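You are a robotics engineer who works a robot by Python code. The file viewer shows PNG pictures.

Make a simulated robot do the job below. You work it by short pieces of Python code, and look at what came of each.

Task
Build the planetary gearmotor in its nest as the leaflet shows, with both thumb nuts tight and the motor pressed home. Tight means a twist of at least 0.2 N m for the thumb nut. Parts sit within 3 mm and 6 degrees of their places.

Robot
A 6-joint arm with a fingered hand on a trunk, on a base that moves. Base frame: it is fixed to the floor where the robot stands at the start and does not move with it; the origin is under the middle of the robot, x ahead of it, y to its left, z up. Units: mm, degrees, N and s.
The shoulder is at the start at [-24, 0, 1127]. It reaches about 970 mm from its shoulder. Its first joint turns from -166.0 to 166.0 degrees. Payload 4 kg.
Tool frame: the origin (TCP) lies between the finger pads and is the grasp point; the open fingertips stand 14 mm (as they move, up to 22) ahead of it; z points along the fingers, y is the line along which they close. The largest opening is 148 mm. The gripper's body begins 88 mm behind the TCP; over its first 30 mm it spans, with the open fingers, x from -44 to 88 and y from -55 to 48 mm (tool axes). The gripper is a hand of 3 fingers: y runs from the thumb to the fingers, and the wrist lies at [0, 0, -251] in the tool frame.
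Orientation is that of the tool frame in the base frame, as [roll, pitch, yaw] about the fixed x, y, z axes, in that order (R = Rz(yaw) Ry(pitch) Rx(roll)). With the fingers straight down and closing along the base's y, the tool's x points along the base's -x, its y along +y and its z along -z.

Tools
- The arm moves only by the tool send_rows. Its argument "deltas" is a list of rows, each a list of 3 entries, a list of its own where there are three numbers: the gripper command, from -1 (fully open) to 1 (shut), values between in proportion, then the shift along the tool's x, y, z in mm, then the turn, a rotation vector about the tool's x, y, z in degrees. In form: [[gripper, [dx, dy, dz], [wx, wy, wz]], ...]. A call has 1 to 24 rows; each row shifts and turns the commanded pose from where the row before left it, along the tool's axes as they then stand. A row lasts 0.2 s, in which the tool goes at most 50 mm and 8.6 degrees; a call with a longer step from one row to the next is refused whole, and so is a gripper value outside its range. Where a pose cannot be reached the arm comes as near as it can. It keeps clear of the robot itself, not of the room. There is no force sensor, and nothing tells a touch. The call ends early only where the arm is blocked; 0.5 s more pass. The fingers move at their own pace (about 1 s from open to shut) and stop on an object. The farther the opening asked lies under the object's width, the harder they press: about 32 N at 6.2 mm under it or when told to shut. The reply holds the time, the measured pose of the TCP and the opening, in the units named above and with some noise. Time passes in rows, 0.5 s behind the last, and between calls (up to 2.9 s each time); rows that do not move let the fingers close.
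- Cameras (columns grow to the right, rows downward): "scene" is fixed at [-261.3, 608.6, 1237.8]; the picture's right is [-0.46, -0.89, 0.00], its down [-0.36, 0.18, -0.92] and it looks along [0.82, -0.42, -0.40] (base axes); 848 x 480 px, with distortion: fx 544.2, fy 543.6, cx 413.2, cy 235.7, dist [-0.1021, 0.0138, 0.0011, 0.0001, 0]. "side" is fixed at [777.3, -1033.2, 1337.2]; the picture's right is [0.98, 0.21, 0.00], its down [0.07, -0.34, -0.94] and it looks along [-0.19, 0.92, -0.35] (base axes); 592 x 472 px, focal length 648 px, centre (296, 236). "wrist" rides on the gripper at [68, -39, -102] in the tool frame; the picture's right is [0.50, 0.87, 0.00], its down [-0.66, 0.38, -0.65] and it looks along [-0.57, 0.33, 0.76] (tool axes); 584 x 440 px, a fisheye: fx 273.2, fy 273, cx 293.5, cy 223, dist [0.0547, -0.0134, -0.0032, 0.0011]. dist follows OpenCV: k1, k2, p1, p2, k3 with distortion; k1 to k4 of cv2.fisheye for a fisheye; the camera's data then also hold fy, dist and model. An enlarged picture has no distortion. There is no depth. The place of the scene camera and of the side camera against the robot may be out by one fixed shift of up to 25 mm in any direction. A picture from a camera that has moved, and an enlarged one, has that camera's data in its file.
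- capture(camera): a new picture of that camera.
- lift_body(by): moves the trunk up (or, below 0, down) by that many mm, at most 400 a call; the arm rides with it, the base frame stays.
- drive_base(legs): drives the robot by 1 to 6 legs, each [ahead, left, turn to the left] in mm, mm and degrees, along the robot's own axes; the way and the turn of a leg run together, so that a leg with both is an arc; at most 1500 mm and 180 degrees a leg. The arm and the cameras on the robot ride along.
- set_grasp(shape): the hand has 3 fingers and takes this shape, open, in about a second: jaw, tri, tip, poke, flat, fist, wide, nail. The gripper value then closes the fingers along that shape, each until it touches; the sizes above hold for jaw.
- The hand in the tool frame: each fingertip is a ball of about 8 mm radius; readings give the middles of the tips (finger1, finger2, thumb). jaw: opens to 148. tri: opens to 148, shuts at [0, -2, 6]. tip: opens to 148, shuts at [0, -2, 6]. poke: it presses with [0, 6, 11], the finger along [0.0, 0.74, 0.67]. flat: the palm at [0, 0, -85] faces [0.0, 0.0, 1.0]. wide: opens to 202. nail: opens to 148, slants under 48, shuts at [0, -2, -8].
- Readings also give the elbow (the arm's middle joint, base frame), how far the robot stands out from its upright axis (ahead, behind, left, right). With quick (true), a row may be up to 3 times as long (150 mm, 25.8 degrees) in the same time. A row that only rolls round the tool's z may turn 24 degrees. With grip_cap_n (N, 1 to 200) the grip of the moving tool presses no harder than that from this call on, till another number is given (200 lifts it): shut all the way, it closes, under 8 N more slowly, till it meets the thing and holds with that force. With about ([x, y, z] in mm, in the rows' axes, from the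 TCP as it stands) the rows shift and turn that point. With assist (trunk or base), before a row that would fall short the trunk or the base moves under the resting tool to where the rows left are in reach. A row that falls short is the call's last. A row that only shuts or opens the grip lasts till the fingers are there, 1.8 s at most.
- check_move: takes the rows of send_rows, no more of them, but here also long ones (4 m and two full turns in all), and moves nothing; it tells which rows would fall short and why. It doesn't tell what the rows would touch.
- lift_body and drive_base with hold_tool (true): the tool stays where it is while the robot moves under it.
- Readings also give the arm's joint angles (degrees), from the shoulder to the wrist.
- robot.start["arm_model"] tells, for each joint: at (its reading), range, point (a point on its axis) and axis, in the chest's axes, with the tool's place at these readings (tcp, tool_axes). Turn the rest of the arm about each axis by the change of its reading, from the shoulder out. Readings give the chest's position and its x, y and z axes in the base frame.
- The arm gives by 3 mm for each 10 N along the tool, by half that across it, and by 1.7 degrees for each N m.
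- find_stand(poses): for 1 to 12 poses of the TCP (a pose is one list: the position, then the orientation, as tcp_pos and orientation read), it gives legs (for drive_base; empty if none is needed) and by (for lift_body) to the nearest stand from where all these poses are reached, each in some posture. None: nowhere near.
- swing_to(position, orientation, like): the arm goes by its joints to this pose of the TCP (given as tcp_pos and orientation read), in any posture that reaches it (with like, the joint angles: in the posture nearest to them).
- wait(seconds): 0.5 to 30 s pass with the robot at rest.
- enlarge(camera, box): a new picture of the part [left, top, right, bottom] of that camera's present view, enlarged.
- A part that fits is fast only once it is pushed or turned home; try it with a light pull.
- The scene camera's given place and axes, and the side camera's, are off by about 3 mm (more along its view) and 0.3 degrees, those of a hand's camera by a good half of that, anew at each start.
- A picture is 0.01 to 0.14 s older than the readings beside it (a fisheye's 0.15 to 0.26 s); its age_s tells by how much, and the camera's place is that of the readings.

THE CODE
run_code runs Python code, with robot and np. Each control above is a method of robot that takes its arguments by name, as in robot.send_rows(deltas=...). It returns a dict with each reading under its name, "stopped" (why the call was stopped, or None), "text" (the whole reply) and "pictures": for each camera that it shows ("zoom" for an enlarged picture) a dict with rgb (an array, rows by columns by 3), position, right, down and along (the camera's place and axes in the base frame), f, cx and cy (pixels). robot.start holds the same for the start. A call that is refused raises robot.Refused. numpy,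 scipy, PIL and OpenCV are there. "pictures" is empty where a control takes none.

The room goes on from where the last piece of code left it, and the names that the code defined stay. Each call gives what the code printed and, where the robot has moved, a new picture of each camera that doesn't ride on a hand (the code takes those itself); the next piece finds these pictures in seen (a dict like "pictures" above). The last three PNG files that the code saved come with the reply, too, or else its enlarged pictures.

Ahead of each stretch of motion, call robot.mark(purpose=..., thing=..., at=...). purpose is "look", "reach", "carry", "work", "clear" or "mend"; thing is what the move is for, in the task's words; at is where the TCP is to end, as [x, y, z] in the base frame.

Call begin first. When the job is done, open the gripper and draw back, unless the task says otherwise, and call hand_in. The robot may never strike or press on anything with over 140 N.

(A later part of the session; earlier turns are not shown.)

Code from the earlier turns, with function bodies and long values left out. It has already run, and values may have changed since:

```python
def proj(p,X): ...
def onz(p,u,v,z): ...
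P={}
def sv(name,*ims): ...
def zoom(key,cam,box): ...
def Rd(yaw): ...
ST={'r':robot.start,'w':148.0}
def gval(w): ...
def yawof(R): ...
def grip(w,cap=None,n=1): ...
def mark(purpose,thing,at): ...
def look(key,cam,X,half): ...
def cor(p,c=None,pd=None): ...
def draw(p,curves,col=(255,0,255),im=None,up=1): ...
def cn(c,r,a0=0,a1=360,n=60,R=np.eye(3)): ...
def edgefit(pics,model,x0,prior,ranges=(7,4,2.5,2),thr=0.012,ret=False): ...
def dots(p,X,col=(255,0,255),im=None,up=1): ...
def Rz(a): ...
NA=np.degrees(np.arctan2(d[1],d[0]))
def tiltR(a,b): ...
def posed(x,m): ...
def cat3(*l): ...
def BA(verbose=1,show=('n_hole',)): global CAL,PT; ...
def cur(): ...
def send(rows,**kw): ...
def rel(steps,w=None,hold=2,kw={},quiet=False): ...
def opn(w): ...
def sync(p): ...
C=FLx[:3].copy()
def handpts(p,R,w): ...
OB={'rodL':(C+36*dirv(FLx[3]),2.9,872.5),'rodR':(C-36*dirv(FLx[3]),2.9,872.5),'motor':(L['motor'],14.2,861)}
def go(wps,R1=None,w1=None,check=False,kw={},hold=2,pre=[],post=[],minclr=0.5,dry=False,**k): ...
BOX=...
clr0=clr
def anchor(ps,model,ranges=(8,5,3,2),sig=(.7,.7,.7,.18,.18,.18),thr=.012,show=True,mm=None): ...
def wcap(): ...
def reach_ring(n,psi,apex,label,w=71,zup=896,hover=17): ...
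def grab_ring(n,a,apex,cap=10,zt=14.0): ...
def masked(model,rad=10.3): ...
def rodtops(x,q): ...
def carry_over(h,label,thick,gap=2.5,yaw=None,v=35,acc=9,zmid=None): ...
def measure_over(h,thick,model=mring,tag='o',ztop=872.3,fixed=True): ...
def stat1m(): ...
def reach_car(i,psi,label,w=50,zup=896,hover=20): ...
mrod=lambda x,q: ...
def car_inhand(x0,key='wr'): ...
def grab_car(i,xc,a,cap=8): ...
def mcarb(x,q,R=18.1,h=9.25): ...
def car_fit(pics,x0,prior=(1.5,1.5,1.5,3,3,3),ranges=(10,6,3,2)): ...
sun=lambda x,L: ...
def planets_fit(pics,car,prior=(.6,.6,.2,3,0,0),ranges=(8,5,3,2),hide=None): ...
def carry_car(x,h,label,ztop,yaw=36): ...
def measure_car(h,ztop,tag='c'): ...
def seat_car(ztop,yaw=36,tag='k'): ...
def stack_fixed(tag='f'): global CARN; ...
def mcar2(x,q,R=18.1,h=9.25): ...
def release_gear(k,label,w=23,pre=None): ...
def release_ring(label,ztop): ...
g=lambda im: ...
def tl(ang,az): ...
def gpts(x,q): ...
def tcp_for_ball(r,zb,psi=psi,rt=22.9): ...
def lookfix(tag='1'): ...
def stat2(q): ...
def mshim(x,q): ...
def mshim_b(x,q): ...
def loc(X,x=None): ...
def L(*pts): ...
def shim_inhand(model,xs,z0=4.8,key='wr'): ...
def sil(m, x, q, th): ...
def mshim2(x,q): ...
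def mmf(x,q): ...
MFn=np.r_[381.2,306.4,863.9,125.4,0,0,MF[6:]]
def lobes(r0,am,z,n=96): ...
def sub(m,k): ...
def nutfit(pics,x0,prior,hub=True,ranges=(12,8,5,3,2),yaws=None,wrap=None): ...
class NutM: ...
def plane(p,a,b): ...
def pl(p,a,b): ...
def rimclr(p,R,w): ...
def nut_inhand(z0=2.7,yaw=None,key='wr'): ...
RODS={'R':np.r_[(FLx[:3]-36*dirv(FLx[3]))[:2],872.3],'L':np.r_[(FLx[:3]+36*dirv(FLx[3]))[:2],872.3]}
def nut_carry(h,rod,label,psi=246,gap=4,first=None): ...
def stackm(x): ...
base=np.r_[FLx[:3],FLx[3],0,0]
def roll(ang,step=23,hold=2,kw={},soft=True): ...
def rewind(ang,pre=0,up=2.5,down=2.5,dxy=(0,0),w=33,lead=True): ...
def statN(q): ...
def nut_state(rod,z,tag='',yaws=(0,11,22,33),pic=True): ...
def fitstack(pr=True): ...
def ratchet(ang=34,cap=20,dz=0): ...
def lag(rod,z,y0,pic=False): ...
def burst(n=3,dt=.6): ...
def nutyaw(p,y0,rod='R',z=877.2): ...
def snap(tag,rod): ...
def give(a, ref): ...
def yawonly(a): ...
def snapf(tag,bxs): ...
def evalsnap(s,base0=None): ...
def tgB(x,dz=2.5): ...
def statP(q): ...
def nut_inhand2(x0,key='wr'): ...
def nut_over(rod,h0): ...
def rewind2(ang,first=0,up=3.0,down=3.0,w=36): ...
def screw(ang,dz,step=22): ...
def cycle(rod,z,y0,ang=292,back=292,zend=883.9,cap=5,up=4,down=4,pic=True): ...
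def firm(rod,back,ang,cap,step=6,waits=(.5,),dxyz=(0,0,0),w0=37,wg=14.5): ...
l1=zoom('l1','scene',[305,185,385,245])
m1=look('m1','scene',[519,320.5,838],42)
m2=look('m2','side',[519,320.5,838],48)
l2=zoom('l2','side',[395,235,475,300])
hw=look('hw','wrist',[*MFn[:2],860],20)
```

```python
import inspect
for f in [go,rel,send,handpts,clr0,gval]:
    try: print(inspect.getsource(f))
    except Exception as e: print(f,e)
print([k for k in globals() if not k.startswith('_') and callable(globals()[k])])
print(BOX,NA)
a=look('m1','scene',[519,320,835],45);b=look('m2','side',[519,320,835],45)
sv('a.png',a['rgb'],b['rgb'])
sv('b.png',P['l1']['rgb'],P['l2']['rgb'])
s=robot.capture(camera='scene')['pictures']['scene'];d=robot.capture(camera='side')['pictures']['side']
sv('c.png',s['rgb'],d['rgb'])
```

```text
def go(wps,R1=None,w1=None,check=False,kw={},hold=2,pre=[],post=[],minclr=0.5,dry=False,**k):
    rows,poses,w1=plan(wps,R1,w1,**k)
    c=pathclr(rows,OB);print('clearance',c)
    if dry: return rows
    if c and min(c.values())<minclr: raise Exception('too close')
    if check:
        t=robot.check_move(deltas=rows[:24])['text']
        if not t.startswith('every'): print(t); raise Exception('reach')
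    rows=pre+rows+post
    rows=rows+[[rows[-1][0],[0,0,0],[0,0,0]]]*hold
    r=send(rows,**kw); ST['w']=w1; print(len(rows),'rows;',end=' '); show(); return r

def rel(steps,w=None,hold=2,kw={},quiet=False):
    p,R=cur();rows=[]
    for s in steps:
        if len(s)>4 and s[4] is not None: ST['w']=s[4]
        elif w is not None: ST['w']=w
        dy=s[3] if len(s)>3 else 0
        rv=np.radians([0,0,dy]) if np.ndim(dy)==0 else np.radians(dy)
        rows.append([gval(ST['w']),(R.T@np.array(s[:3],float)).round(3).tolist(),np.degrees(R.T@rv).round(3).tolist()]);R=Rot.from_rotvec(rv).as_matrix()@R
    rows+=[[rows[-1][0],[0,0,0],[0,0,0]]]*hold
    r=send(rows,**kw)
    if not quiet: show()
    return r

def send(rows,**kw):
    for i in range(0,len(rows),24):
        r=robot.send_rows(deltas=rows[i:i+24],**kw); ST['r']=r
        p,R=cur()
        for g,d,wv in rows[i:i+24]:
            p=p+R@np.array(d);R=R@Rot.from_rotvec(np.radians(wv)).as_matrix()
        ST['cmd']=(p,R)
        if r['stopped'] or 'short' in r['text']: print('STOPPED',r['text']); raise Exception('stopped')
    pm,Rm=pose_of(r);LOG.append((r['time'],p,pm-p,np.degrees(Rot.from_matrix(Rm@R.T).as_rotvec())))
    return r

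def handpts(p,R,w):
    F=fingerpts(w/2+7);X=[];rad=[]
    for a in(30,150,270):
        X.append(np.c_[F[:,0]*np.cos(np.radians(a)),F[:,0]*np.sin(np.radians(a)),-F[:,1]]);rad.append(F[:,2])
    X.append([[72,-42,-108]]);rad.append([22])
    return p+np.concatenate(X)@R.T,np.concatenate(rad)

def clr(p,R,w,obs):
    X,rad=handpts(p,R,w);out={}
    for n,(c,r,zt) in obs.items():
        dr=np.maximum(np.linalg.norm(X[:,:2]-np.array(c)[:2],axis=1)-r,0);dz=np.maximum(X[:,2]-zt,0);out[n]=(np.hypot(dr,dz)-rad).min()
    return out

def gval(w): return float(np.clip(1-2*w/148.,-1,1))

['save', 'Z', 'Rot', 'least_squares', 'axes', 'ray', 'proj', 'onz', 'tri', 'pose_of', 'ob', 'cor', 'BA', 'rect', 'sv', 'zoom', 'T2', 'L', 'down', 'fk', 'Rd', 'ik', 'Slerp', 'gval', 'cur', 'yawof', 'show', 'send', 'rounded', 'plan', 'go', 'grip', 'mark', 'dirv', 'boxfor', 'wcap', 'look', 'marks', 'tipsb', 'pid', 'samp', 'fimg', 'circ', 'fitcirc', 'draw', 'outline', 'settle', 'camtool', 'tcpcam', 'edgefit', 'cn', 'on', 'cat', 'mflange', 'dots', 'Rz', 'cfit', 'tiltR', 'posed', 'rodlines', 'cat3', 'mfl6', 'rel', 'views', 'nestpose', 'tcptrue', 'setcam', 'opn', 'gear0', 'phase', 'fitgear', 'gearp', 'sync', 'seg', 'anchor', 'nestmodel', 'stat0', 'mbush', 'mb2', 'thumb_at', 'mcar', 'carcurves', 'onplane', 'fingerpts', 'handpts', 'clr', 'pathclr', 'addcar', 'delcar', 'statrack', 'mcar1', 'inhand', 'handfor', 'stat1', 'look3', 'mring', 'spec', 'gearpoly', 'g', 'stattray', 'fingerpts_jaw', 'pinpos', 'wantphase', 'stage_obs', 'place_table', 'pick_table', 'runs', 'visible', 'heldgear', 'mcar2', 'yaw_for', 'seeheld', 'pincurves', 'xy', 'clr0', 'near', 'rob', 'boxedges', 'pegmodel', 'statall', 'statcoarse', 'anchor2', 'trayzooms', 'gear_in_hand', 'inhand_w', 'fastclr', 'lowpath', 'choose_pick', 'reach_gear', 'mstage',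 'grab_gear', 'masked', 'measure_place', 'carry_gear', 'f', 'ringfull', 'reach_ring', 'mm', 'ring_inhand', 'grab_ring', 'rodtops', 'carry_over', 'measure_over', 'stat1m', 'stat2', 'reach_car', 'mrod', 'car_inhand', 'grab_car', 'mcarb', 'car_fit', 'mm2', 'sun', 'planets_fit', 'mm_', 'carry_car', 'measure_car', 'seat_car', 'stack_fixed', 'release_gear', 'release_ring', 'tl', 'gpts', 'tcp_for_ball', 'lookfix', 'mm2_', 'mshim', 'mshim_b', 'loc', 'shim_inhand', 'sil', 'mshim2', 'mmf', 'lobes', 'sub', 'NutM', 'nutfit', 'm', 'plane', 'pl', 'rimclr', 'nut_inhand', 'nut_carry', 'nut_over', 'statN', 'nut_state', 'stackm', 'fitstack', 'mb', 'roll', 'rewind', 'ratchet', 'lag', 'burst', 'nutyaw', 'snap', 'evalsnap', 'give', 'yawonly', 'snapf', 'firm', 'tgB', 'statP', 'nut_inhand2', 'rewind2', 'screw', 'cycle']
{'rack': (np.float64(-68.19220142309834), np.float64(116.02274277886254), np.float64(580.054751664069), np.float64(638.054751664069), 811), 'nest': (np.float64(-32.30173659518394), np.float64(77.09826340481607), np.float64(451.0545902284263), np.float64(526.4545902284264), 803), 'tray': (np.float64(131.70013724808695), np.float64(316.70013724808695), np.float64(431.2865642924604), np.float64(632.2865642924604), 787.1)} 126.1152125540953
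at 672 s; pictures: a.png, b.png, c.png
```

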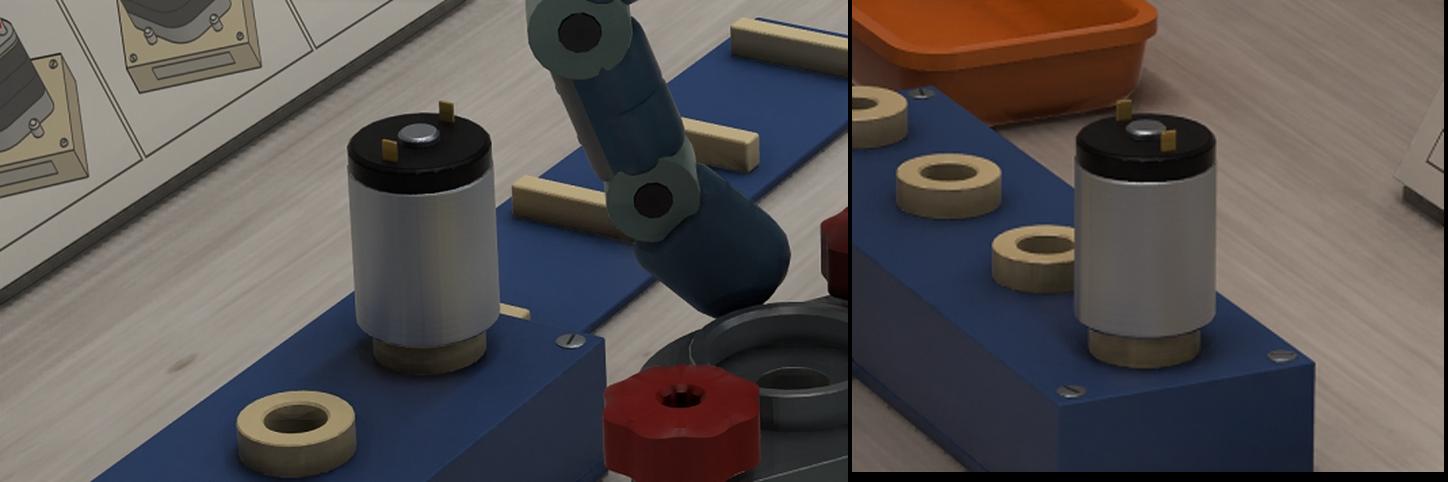

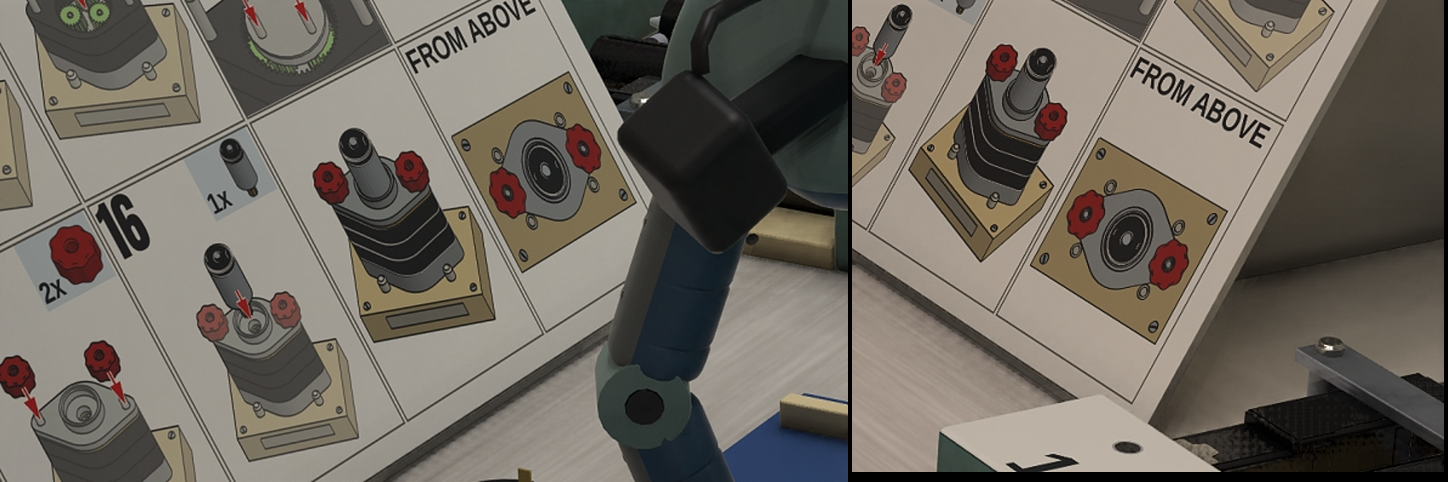

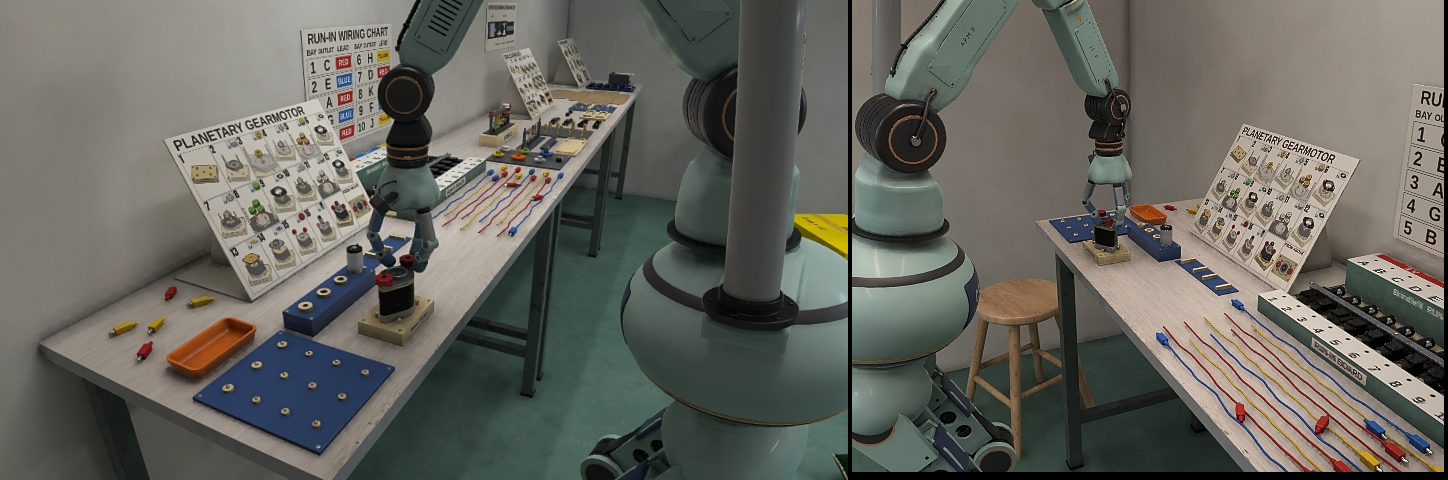

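```python
def cyl(x,q,r,z0,z1,n=14):
    # silhouette lines of a cylinder in the part's frame
    R=tiltR(x[4],x[5])@Rz(x[3]);c=R.T@(q['position']-x[:3]);az=np.arctan2(c[1],c[0]);da=np.arccos(r/np.hypot(*c[:2]));l=[]
    for s in(1,-1):
        N=np.array([np.cos(az+s*da),np.sin(az+s*da),0]);z=np.linspace(z0,z1,n)
        l.append((r*N+np.c_[0*z,0*z,z],np.tile(N,(n,1)),np.tile([0,0,1.],(n,1))))
    return cat3(*l),np.degrees(az)
def mmot(x,q):
    # x: top centre, yaw, tilts, r, length, cap thickness
    m,az=cyl(x,q,x[6],-x[7]+1.5,-1,n=24)
    return posed(x,cat3(m,cn([0,0,-.25],x[6]-.25,az+100,az+260,n=24),cn([0,0,-x[8]],x[6],az-80,az+80,n=24),cn([0,0,-x[7]+.2],x[6]-.25,az-80,az+80,n=24)))
a=look('m1','scene',[519,320,838],32);b=look('m2','side',[519,320,838],34)
xm,s=edgefit([a,b],mmot,[519,320.5,857.5,126,0,0,14,40,5],[2,2,2,0,.5,.5,.5,2,2],ranges=(12,7,4,2));print(xm,s)
sv('a.png',dots(a,mmot(xm,cor(a))[0]),dots(b,mmot(xm,cor(b))[0]))
sv('b.png',a['rgb'],b['rgb'])
```

```text
[519.36 320.35 855.56 126.    -0.06   0.09  13.91  37.04   4.49] (0.8, 0.28)
at 672 s; pictures: a.png, b.png
```

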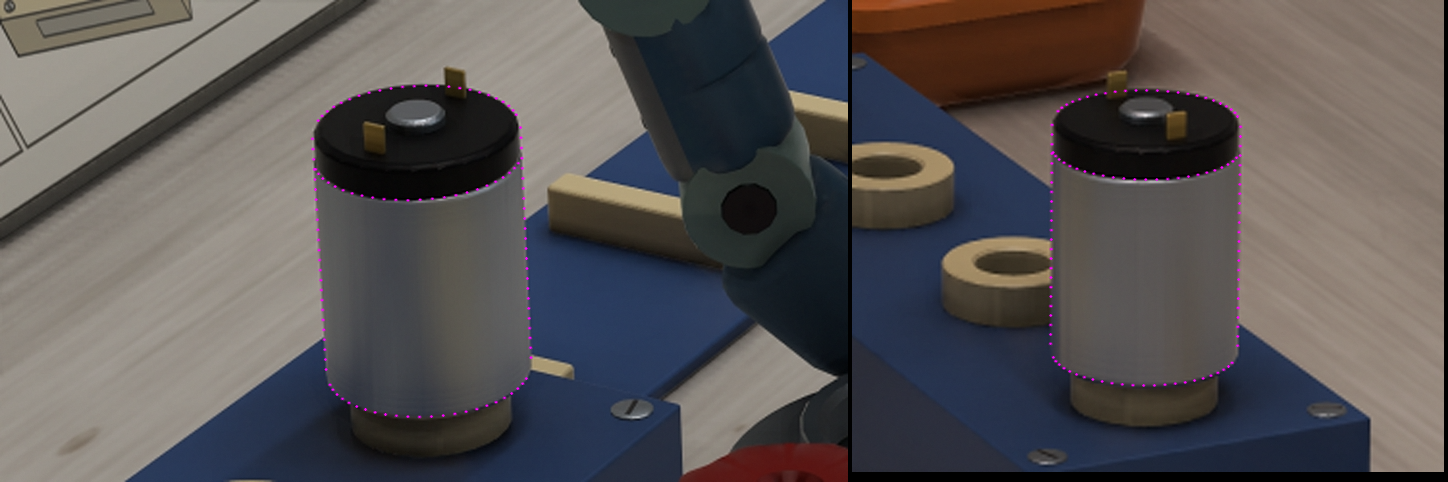

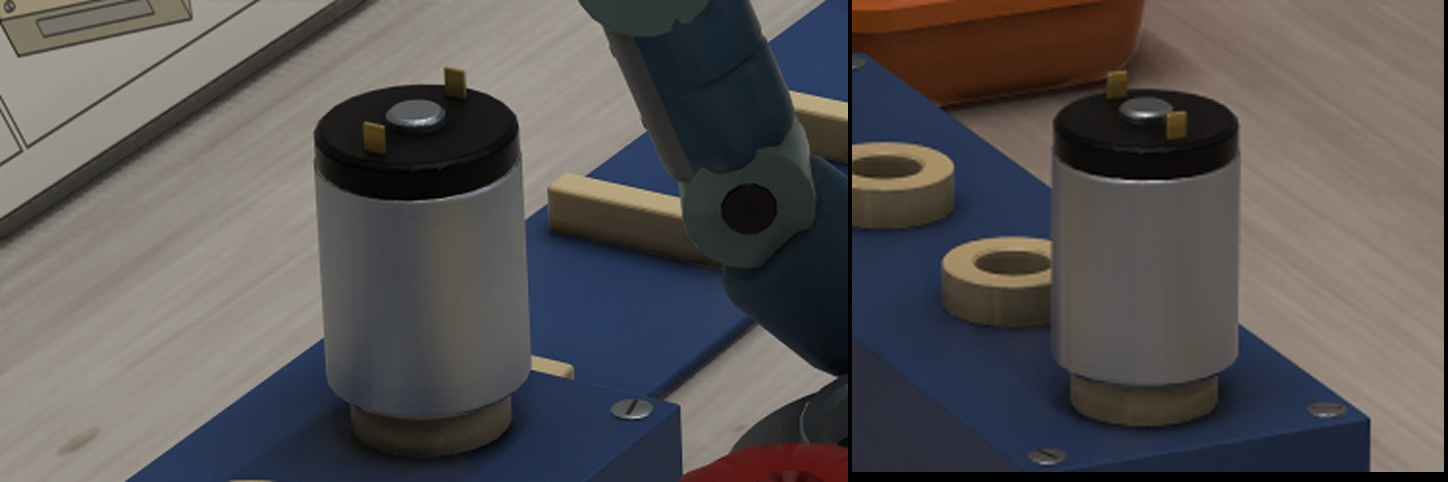

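```python
t1=onz(cor(a),375,152,855.6);t2=onz(cor(a),456,97,855.6);print(t1,t2,np.degrees(np.arctan2(*(t1-t2)[1::-1])),np.linalg.norm(t1-t2))
t1=onz(cor(b),1117-852,97,855.6);t2=onz(cor(b),1176-852,138,855.6);print(t1,t2,np.degrees(np.arctan2(*(t1-t2)[1::-1])),np.linalg.norm(t1-t2))
print(PT.keys());print({k:PT[k] for k in PT if k.startswith('rk') or k.startswith('tr')})
MOT=xm.copy()
OB['motor']=(MOT[:3].copy(),14.0,859.5)
for k,n in(('R','nutR'),('L','nutL')): OB[n]=(np.r_[RODS[k][:2],877.],13.4,878)
print(RODS,MFn,base)
OB['boss']=(MFn[:3].copy(),17.1,870);OB['flange']=(MFn[:3].copy(),26.5,864)
OB['rodL']=(np.r_[RODS['L'][:2],872.3],2.9,872.5);OB['rodR']=(np.r_[RODS['R'][:2],872.3],2.9,872.5)
sync(P['wa']);p,R=cur();print(p,yawof(R))
tg=np.r_[MOT[:2],MOT[2]-10+6]
rows=go([np.r_[p[:2],915],np.r_[tg[:2],908],tg+[0,0,26]],Rd(126),46,rad=[14,24],rs=(24,10),ws=(24,10),vslow=((14,14),(10,10)),dry=True)
print(len(rows));print(robot.check_move(deltas=rows)['text'])
```

```text
[513.76 328.33 855.6 ] [525.38 312.19 855.6 ] 125.73781073539917 19.893408536203953
[513.43 328.88 855.6 ] [525.25 312.73 855.6 ] 126.19754899972371 20.017861949986674
dict_keys(['n_hole', 'n_sA', 'n_sB', 'n_sC', 'n_sD', 'n_pA', 'n_pB', 'n_pC', 'n_pD', 'n_cA', 'n_cB', 'n_cC', 'n_cD', 'n_bB', 'rod1', 'rod2', 'flhole', 'rB1', 'rB2', 'mf1', 'mf2', 'b1', 'b2', 'b3', 'shc', 'sh1', 'sh2', 'rk1', 'rk2', 'rk3', 'wr1', 'wy1', 'wb1', 'wy2', 'tip0', 'tip1', 'tip2', 'Y1', 'rA1', 'rA2', 'G1', 'G2', 'G3', 'W1', 'W2', 'W3', 'Y2', 'wr2', 'pY1', 'bush', 'trB'])
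{'rk1': array([509.6 , 294.83, 811.38]), 'rk2': array([546.72, 322.28, 811.37]), 'rk3': array([407.2 , 434.96, 811.02]), 'trB': array([425.48, 479.41, 786.9 ])}
{'R': array([402.58, 276.35, 872.3 ]), 'L': array([361.9 , 335.76, 872.3 ])} [382.54 306.65 863.9  124.7    0.     0.     5.9   17.    15.1 ] [382.24 306.05 816.95 124.4    0.     0.  ]
[403.16 275.92 879.7 ] 99.25476482688195
clearance {'flange': 3.7, 'boss': 5.5, 'nutR': 2.8}
8
every row is in reach
fingertips at the last pose, as now bent (base frame): [[516.0, 347.0, 871.0], [543.0, 310.0, 871.0], [498.0, 305.0, 872.0]]
at 672 s; pictures: scene, side
```

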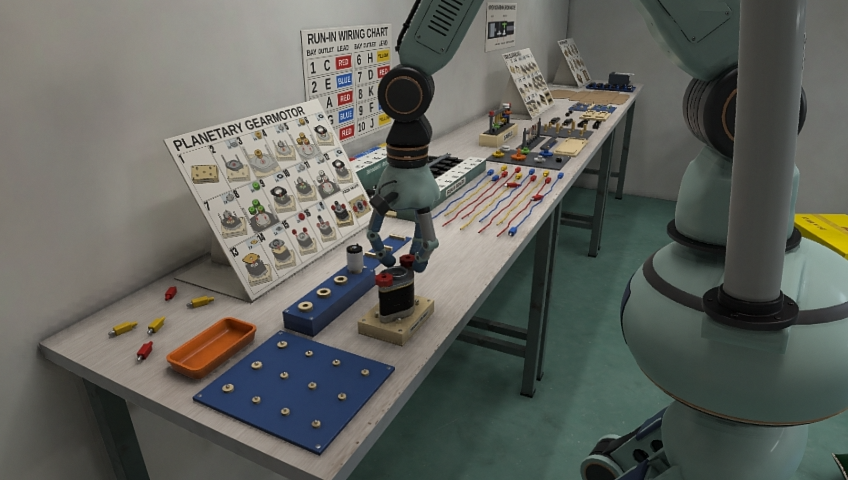

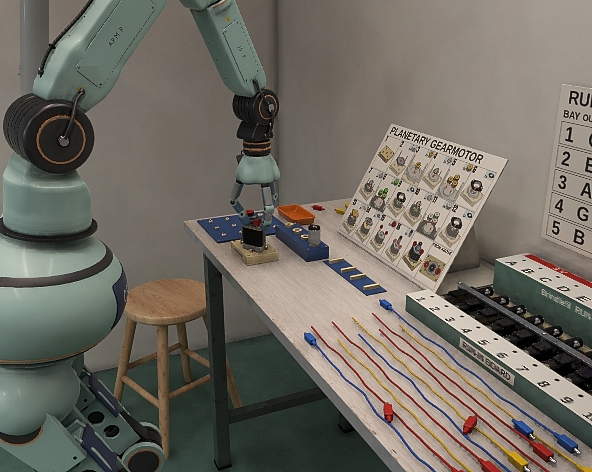

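```python
mark('reach','motor',tg)
go([np.r_[p[:2],919],np.r_[tg[:2],908],tg+[0,0,24]],Rd(126),46,rad=[14,26],rs=(26,10),ws=(26,10),vslow=((16,12),(10,10)),v=40,acc=11)
wcap();a=look('wr','wrist',MOT[:3]-[0,0,25],60)
def statM(q): return cat3(mmot(MOT,q),cn(PT['rk1']-[0,0,.1],2.9,n=24),cn(PT['rk2']-[0,0,.1],2.9,n=24))
b=look('m1b','scene',[519,320,858],45);c_=look('m2b','side',[519,320,858],45)
sv('a.png',dots(a,statM(cor(a))[0]));sv('b.png',b['rgb'],c_['rgb'])
```

```text
clearance {'flange': 3.3, 'boss': 5.4, 'nutR': 2.8}
11 rows; t 674.1 cmd [519.35 320.35 875.56] 126.0 read-cmd [-1.75  0.95 -0.26] [ 0.2 -0.1  0. ] w 45.8 tips [[26.6, 15.5, 5.8], [-26.6, 15.1, 6.1], [-0.1, -30.8, 5.8]] q7 11.1
at 674 s; pictures: scene, side, a.png, b.png
```

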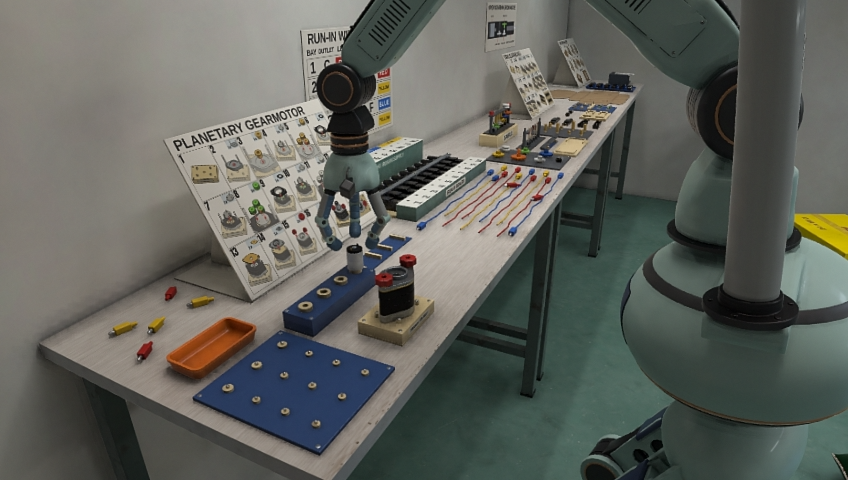

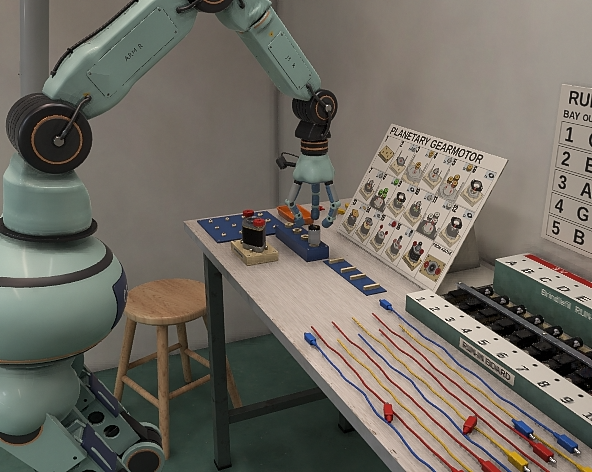

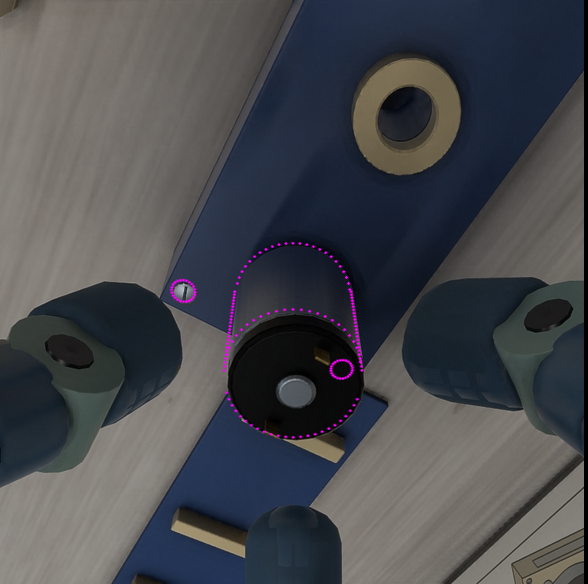

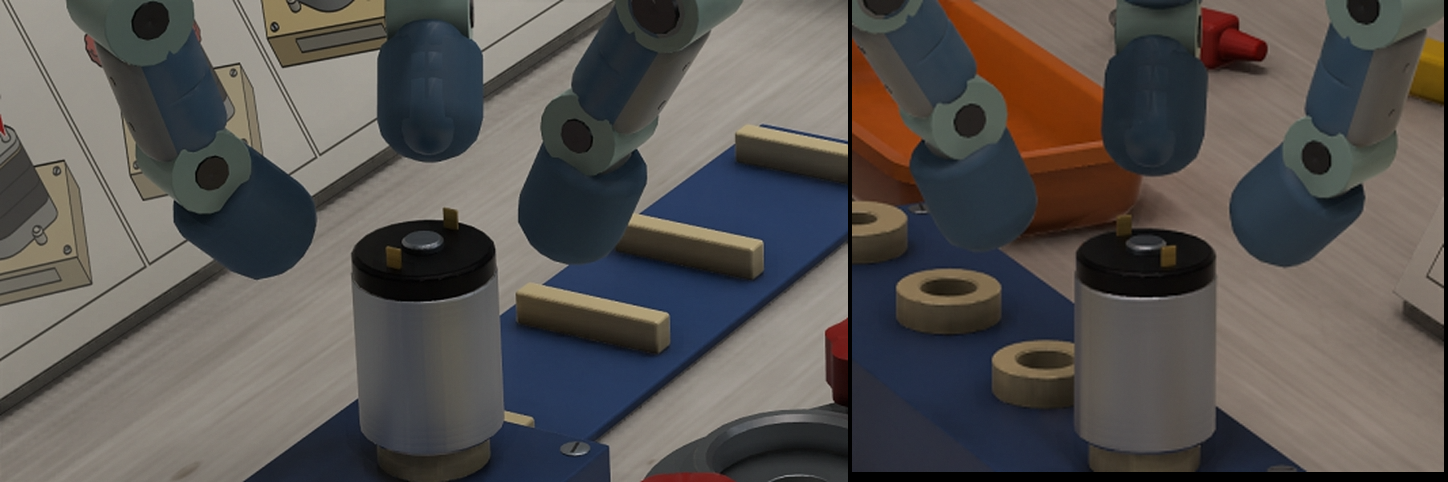

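```python
def statM(q):
    m,az=cyl(MOT,q,13.95,-35,-1,n=16)
    return cat3(posed(MOT,cat3(m,cn([0,0,-.25],13.7,az+90,az+270,n=30),cn([0,0,-4.5],13.95,az-70,az+70,n=20))),cn(PT['rk1']-[0,0,.1],2.9,n=24))
t,R=anchor(a,statM,ranges=(9,6,3,2));ST['true']=(t,R);print(t,yawof(R))
xl,b,c_,mb=fitstack()
b=look('sb3','scene',[*C[:2],866],42);c_=look('db3','side',[*C[:2],866],44)
def mboss(x,q):
    az=np.degrees(np.arctan2(*(q['position']-x[:3])[1::-1]))-x[3]
    return posed(x,cat3(cn([0,0,x[6]-.2],x[7],n=60),cn([0,0,x[6]],x[8],n=60),cn([0,0,0],x[7],az-70,az+70,n=24),cn([0,0,x[9]],x[10],az+110,az+250,n=16)))
xb,s=edgefit([b,c_],mboss,[*MFn[:6],5.9,17,15.1,0,6.1],[1,1,.5,0,.3,.3,.3,.3,.3,.5,.3],ranges=(5,3,2));print(xb,s)
sv('a.png',dots(a,statM(cor(a))[0]));sv('b.png',dots(b,mboss(xb,cor(b))[0]),dots(c_,mboss(xb,cor(c_))[0]));sv('c.png',b['rgb'],c_['rgb'])
```

```text
anchor: n 91 in 0.69 true-cmd [-1.34 -0.29  0.44] [ 0.12 -0.    0.01]
[518.02 320.06 876.  ] 126.00624715169248
base flange [382.26 306.   816.91 124.36   0.06  -0.15] (0.83, 0.29)
[382.7  306.57 862.94 124.66   1.38   0.53   6.82  17.15  14.73   0.66   5.57] (0.54, 0.51)
at 674 s; pictures: a.png, b.png, c.png
```

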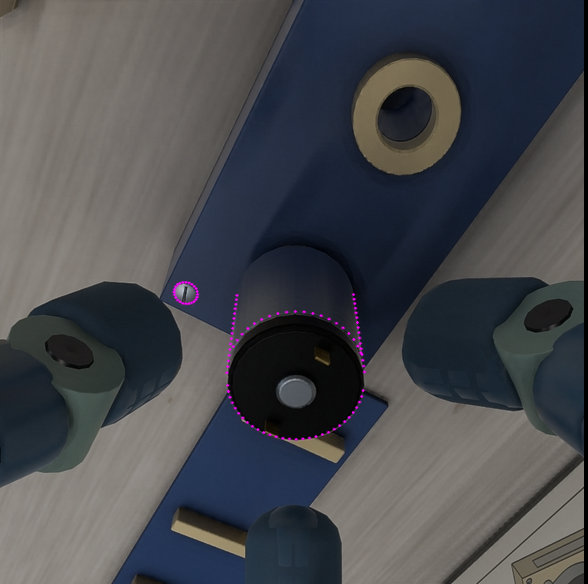

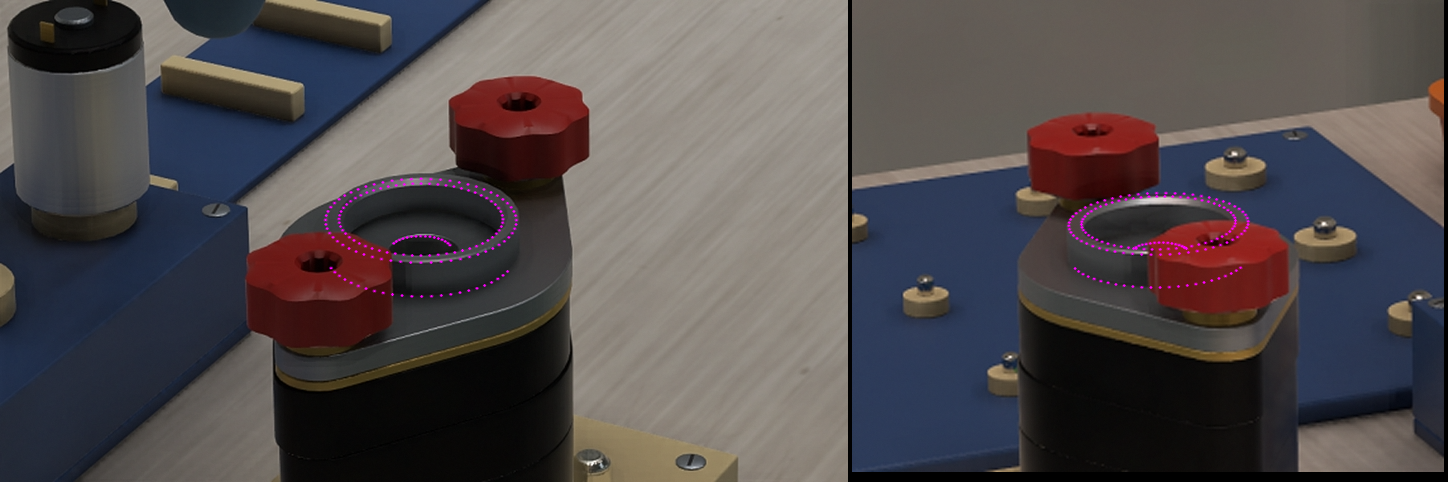

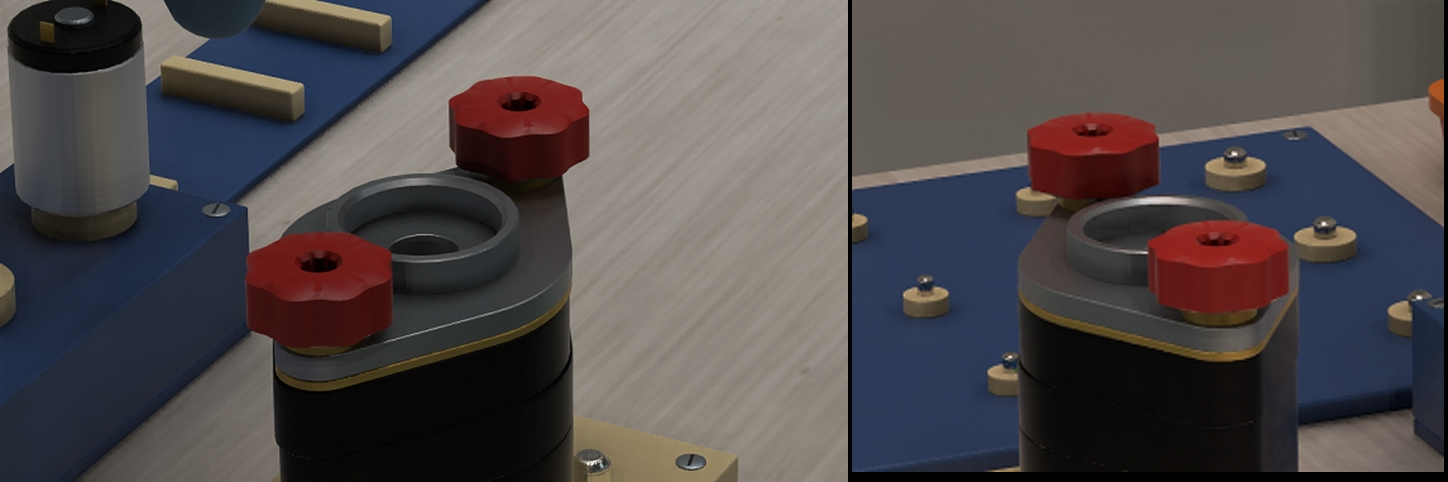

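```python
def notnut(q,X):
    ok=np.ones(len(X),bool);D=q['position']-X;D/=np.linalg.norm(D,axis=1,keepdims=True)
    for k in 'RL':
        for s in np.linspace(0,60,61):
            Y=X+s*D;ok&=~((np.linalg.norm(Y[:,:2]-RODS[k][:2],axis=1)<14.2)&(Y[:,2]<878.8)&(Y[:,2]>863))
    return ok
def mk(model):
    def f(x,q):
        m=model(x,q);key=(q['cam'],len(m[0]))
        if key not in f.m: f.m[key]=notnut(q,m[0])
        return sub(m,f.m[key])
    f.m={};return f
mb_=mk(mboss)
xb,s=edgefit([b,c_],mb_,[*MFn[:6],5.9,17,15.1,0,6.1],[1,1,.5,0,0,0,.3,.3,.3,.5,.3],ranges=(4,3,2));print(xb,s)
sv('b.png',dots(b,mb_(xb,cor(b))[0]),dots(c_,mb_(xb,cor(c_))[0]))
```

```text
[383.03 305.94 863.04 124.66   0.     0.     7.03  17.36  15.22  -0.2    6.37] (0.76, 0.3)
at 674 s; pictures: b.png
```

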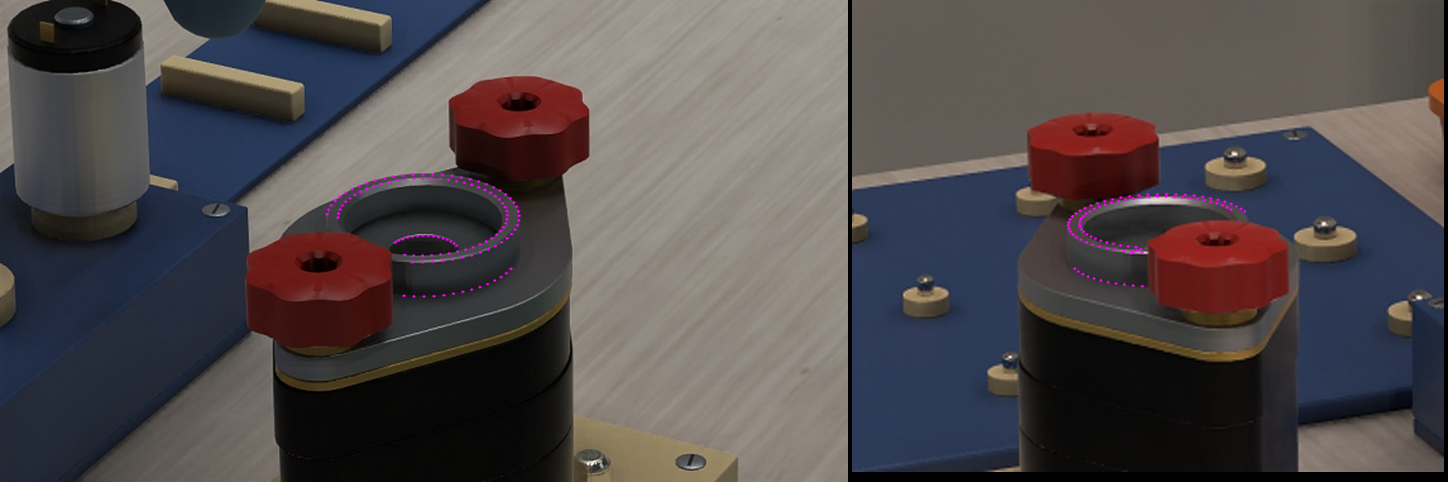

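```python
BOSS=np.array([382.8,306.2,870.0])
sync(a);p,R=cur();tg=np.r_[MOT[:2],853.0];d=tg-p;print(d)
rel([(d[0]*.6,d[1]*.6,d[2]*.25),(d[0]*.4,d[1]*.4,d[2]*.36),(0,0,d[2]*.27),(0,0,d[2]*.12)],hold=1)
grip(0,cap=10);OB.pop('motor',None);ST['held']=28
wcap();a=look('wg','wrist',MOT[:3]-[0,0,15],50);b=look('m1g','scene',[519,320,842],40);c_=look('m2g','side',[519,320,842],40)
sv('a.png',a['rgb']);sv('b.png',b['rgb'],c_['rgb'])
```

```text
[  1.34   0.29 -23.  ]
t 675.3 cmd [519.36 320.35 853.  ] 126.0 read-cmd [ 1.04  1.85 -0.5 ] [ 0.08 -0.1  -0.01] w 45.8 tips [[26.6, 15.5, 5.8], [-26.6, 15.1, 6.1], [-0.1, -30.8, 5.8]] q7 11.2
t 677.0 cmd [519.36 320.35 853.  ] 126.0 read-cmd [ 1.04  1.75 -0.7 ] [ 0.08 -0.1  -0.01] w 23.6 tips [[16.5, 8.8, 6.2], [-17.3, 9.3, 5.3], [-0.1, -19.3, 6.0]] q7 11.2
at 677 s; pictures: scene, side, a.png, b.png
```

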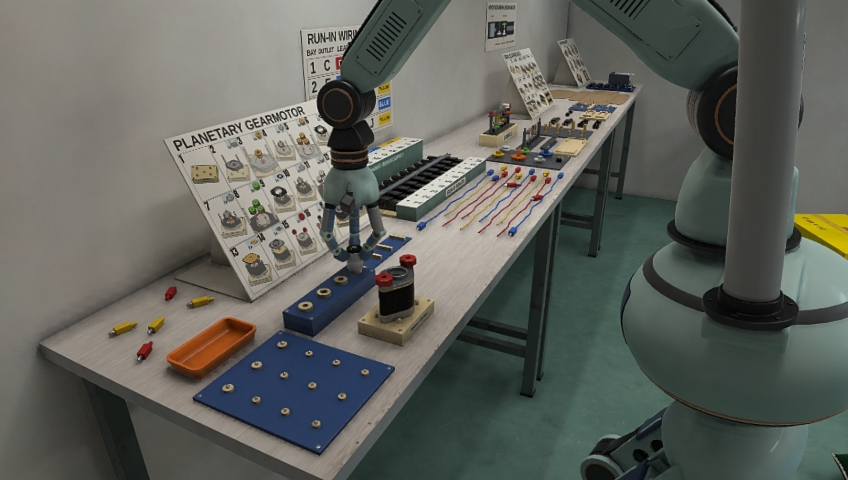

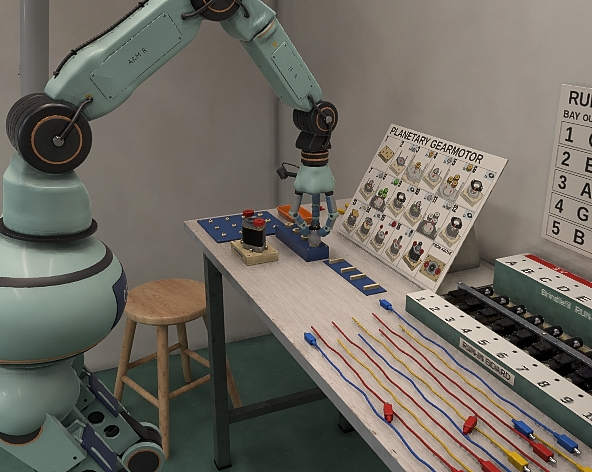

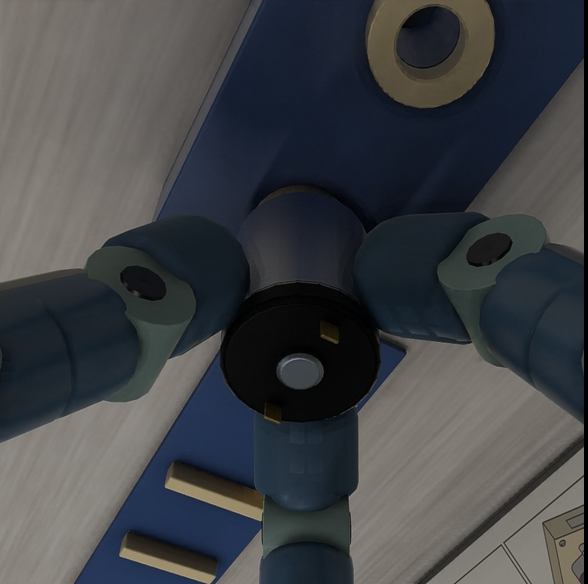

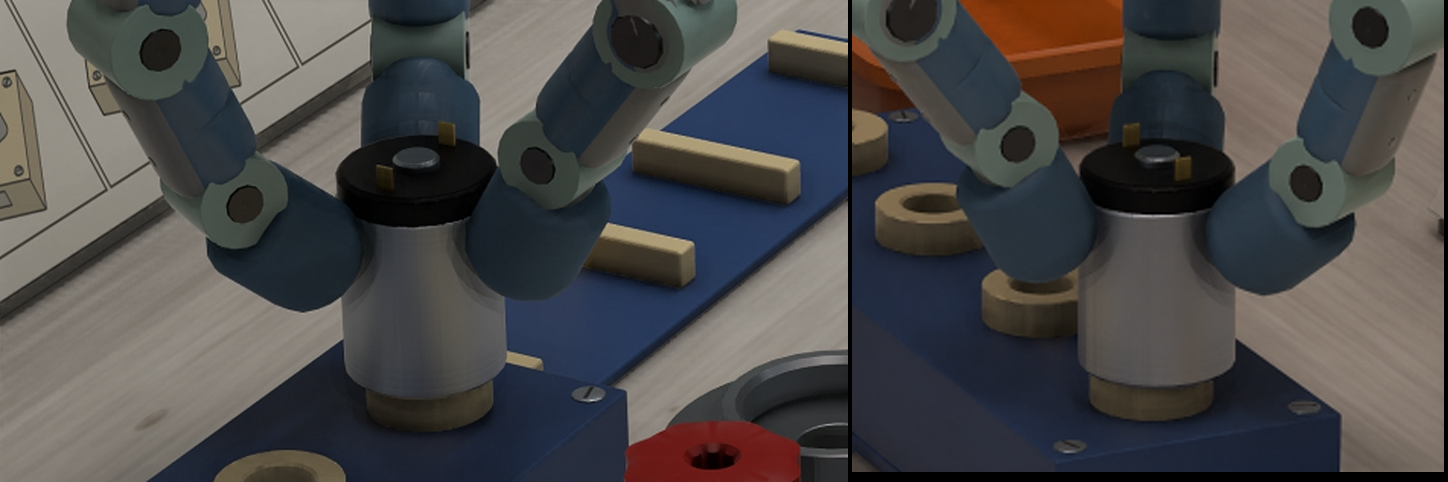

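```python
mark('carry','motor',[382.8,306.2,899.2])
rel([(0,0,1.5),(0,0,3),(0,0,5),(0,0,7),(0,0,9),(0,0,10),(0,0,8),(0,0,4)],hold=2)
wcap();X=MOT[:3]+[0,0,47.5];a=look('wg','wrist',X-[0,0,15],50);b=look('m1g','scene',X-[0,0,28],40);c_=look('m2g','side',X-[0,0,28],40)
b2=look('m1p','scene',X-[0,0,46],16);c2=look('m2p','side',X-[0,0,46],16)
sv('a.png',a['rgb']);sv('b.png',b['rgb'],c_['rgb']);sv('c.png',b2['rgb'],c2['rgb'])
```

```text
t 679.2 cmd [519.36 320.35 900.5 ] 126.0 read-cmd [1.04 0.35 0.9 ] [ 0.14 -0.18 -0.01] w 23.7 tips [[14.8, 8.0, 6.3], [-17.3, 9.3, 5.3], [-0.1, -19.3, 6.0]] q7 10.9
at 679 s; pictures: scene, side, a.png, b.png, c.png
```

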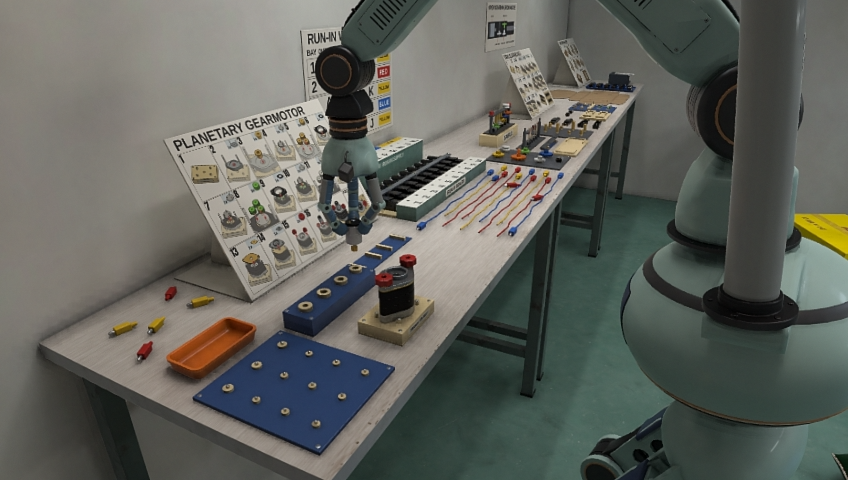

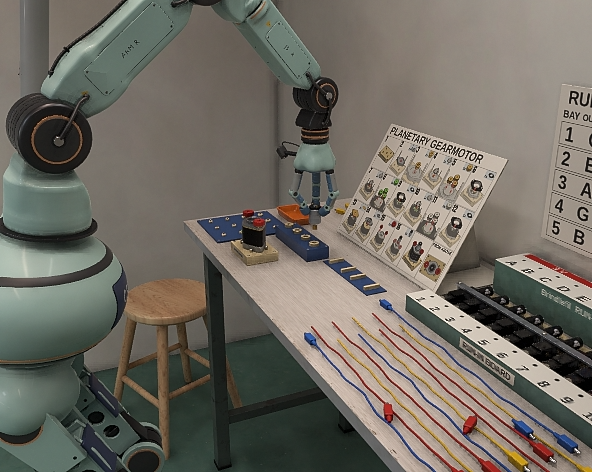

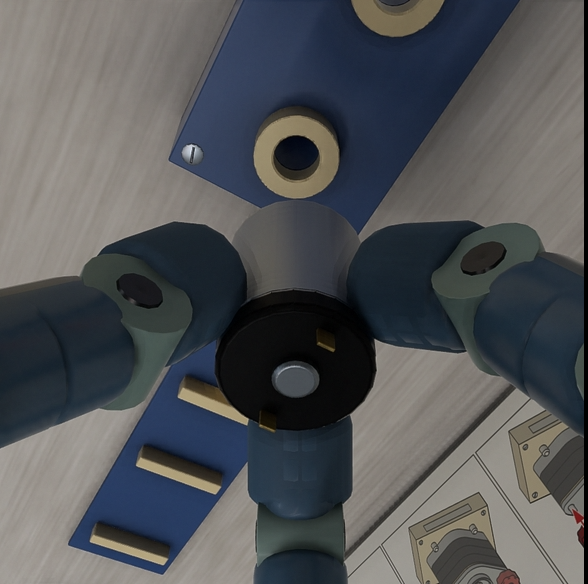

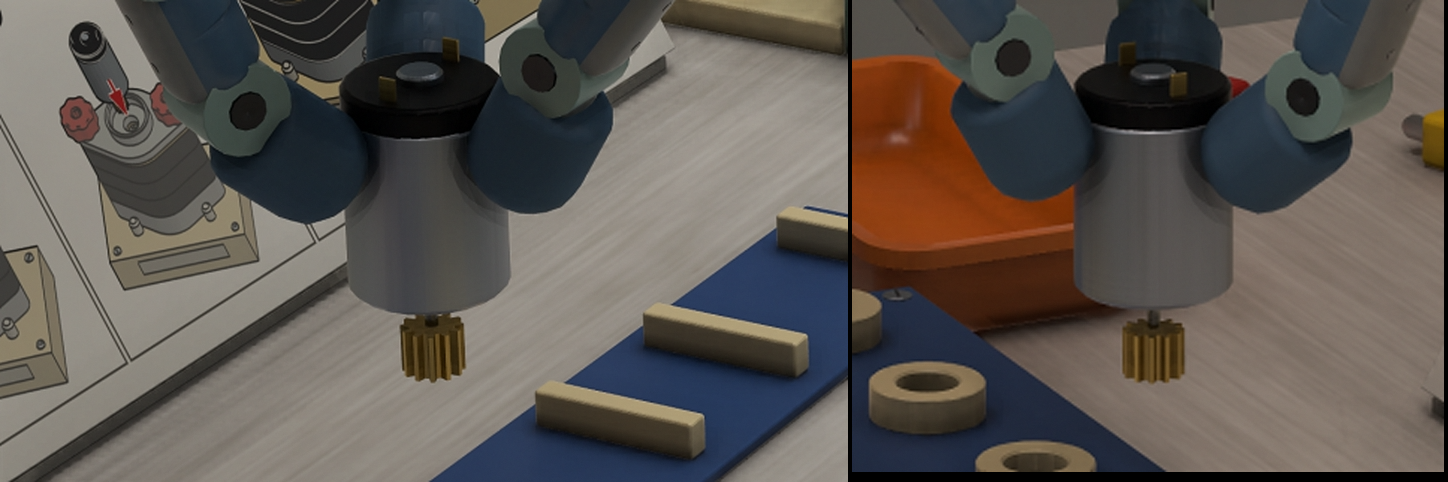

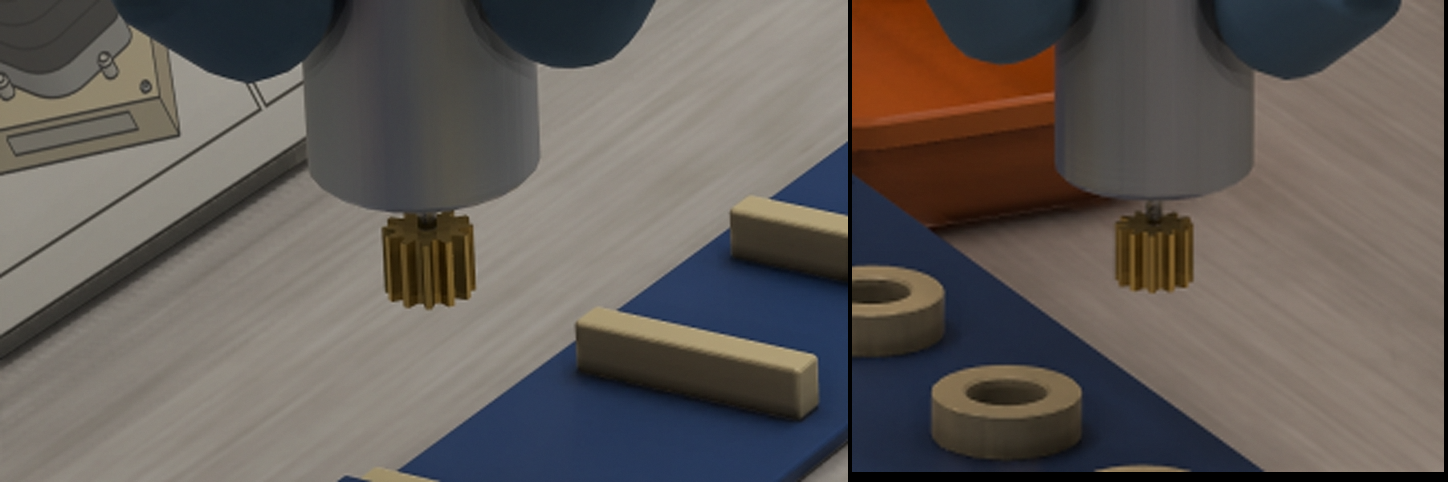

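```python
def mmot2(x,q,pin=True):
    # x: top centre, yaw, tilts, body length, pinion top, pinion bottom
    m,az=cyl(x,q,13.95,-x[6]+2,-23,n=14);m2,_=cyl(x,q,13.95,-3.5,-1,n=3)
    l=[m,cn([0,0,-.25],13.7,az+130,az+230,n=16),cn([0,0,-4.5],13.95,az-35,az+35,n=14),cn([0,0,-x[6]+.6],13.85,az-80,az+80,n=28),cn([0,0,1.2],3.7,az+90,az+270,n=8)]
    if pin: l+=[cyl(x,q,5.5,-x[8]+1,-x[7]-1,n=8)[0],cn([0,0,-x[8]],5.4,az-70,az+70,n=12)]
    return posed(x,cat3(*l))
xh,s=edgefit([b,c_],mmot2,[*X,126,0,0,37.7,46,56],[2,2,2,0,2,2,.5,0,2],ranges=(12,7,4,2));print(xh,s)
def pinpoly(x,ph,dz):
    R=tiltR(x[4],x[5]);pts=[Rz(ph+30*k)@np.array(v) for k in range(13) for v in([3.9,-.65,dz],[5.55,-.33,dz],[5.55,.33,dz],[3.9,.65,dz])];return x[:3]+np.array(pts)@R.T
sv('b.png',dots(b,mmot2(xh,cor(b))[0]),dots(c_,mmot2(xh,cor(c_))[0]))
def crop(p,X,h,up=4):
    u,v=proj(cor(p),X)[0].round().astype(int);return u-h,v-h,u+h,v+h
ims=[]
for p_ in(b2,c2):
    u0,v0,u1,v1=crop(p_,xh[:3]-[0,0,51],80);im=draw(p_,[pinpoly(xh,6,-46.5),pinpoly(xh,6,-56)],up=4);ims.append(im[v0*4:v1*4,u0*4:u1*4])
sv('c.png',*ims)
```

```text
[520.15 319.92 903.91 126.     0.18  -0.53  37.61  46.    58.02] (0.7, 0.25)
at 679 s; pictures: b.png, c.png
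```

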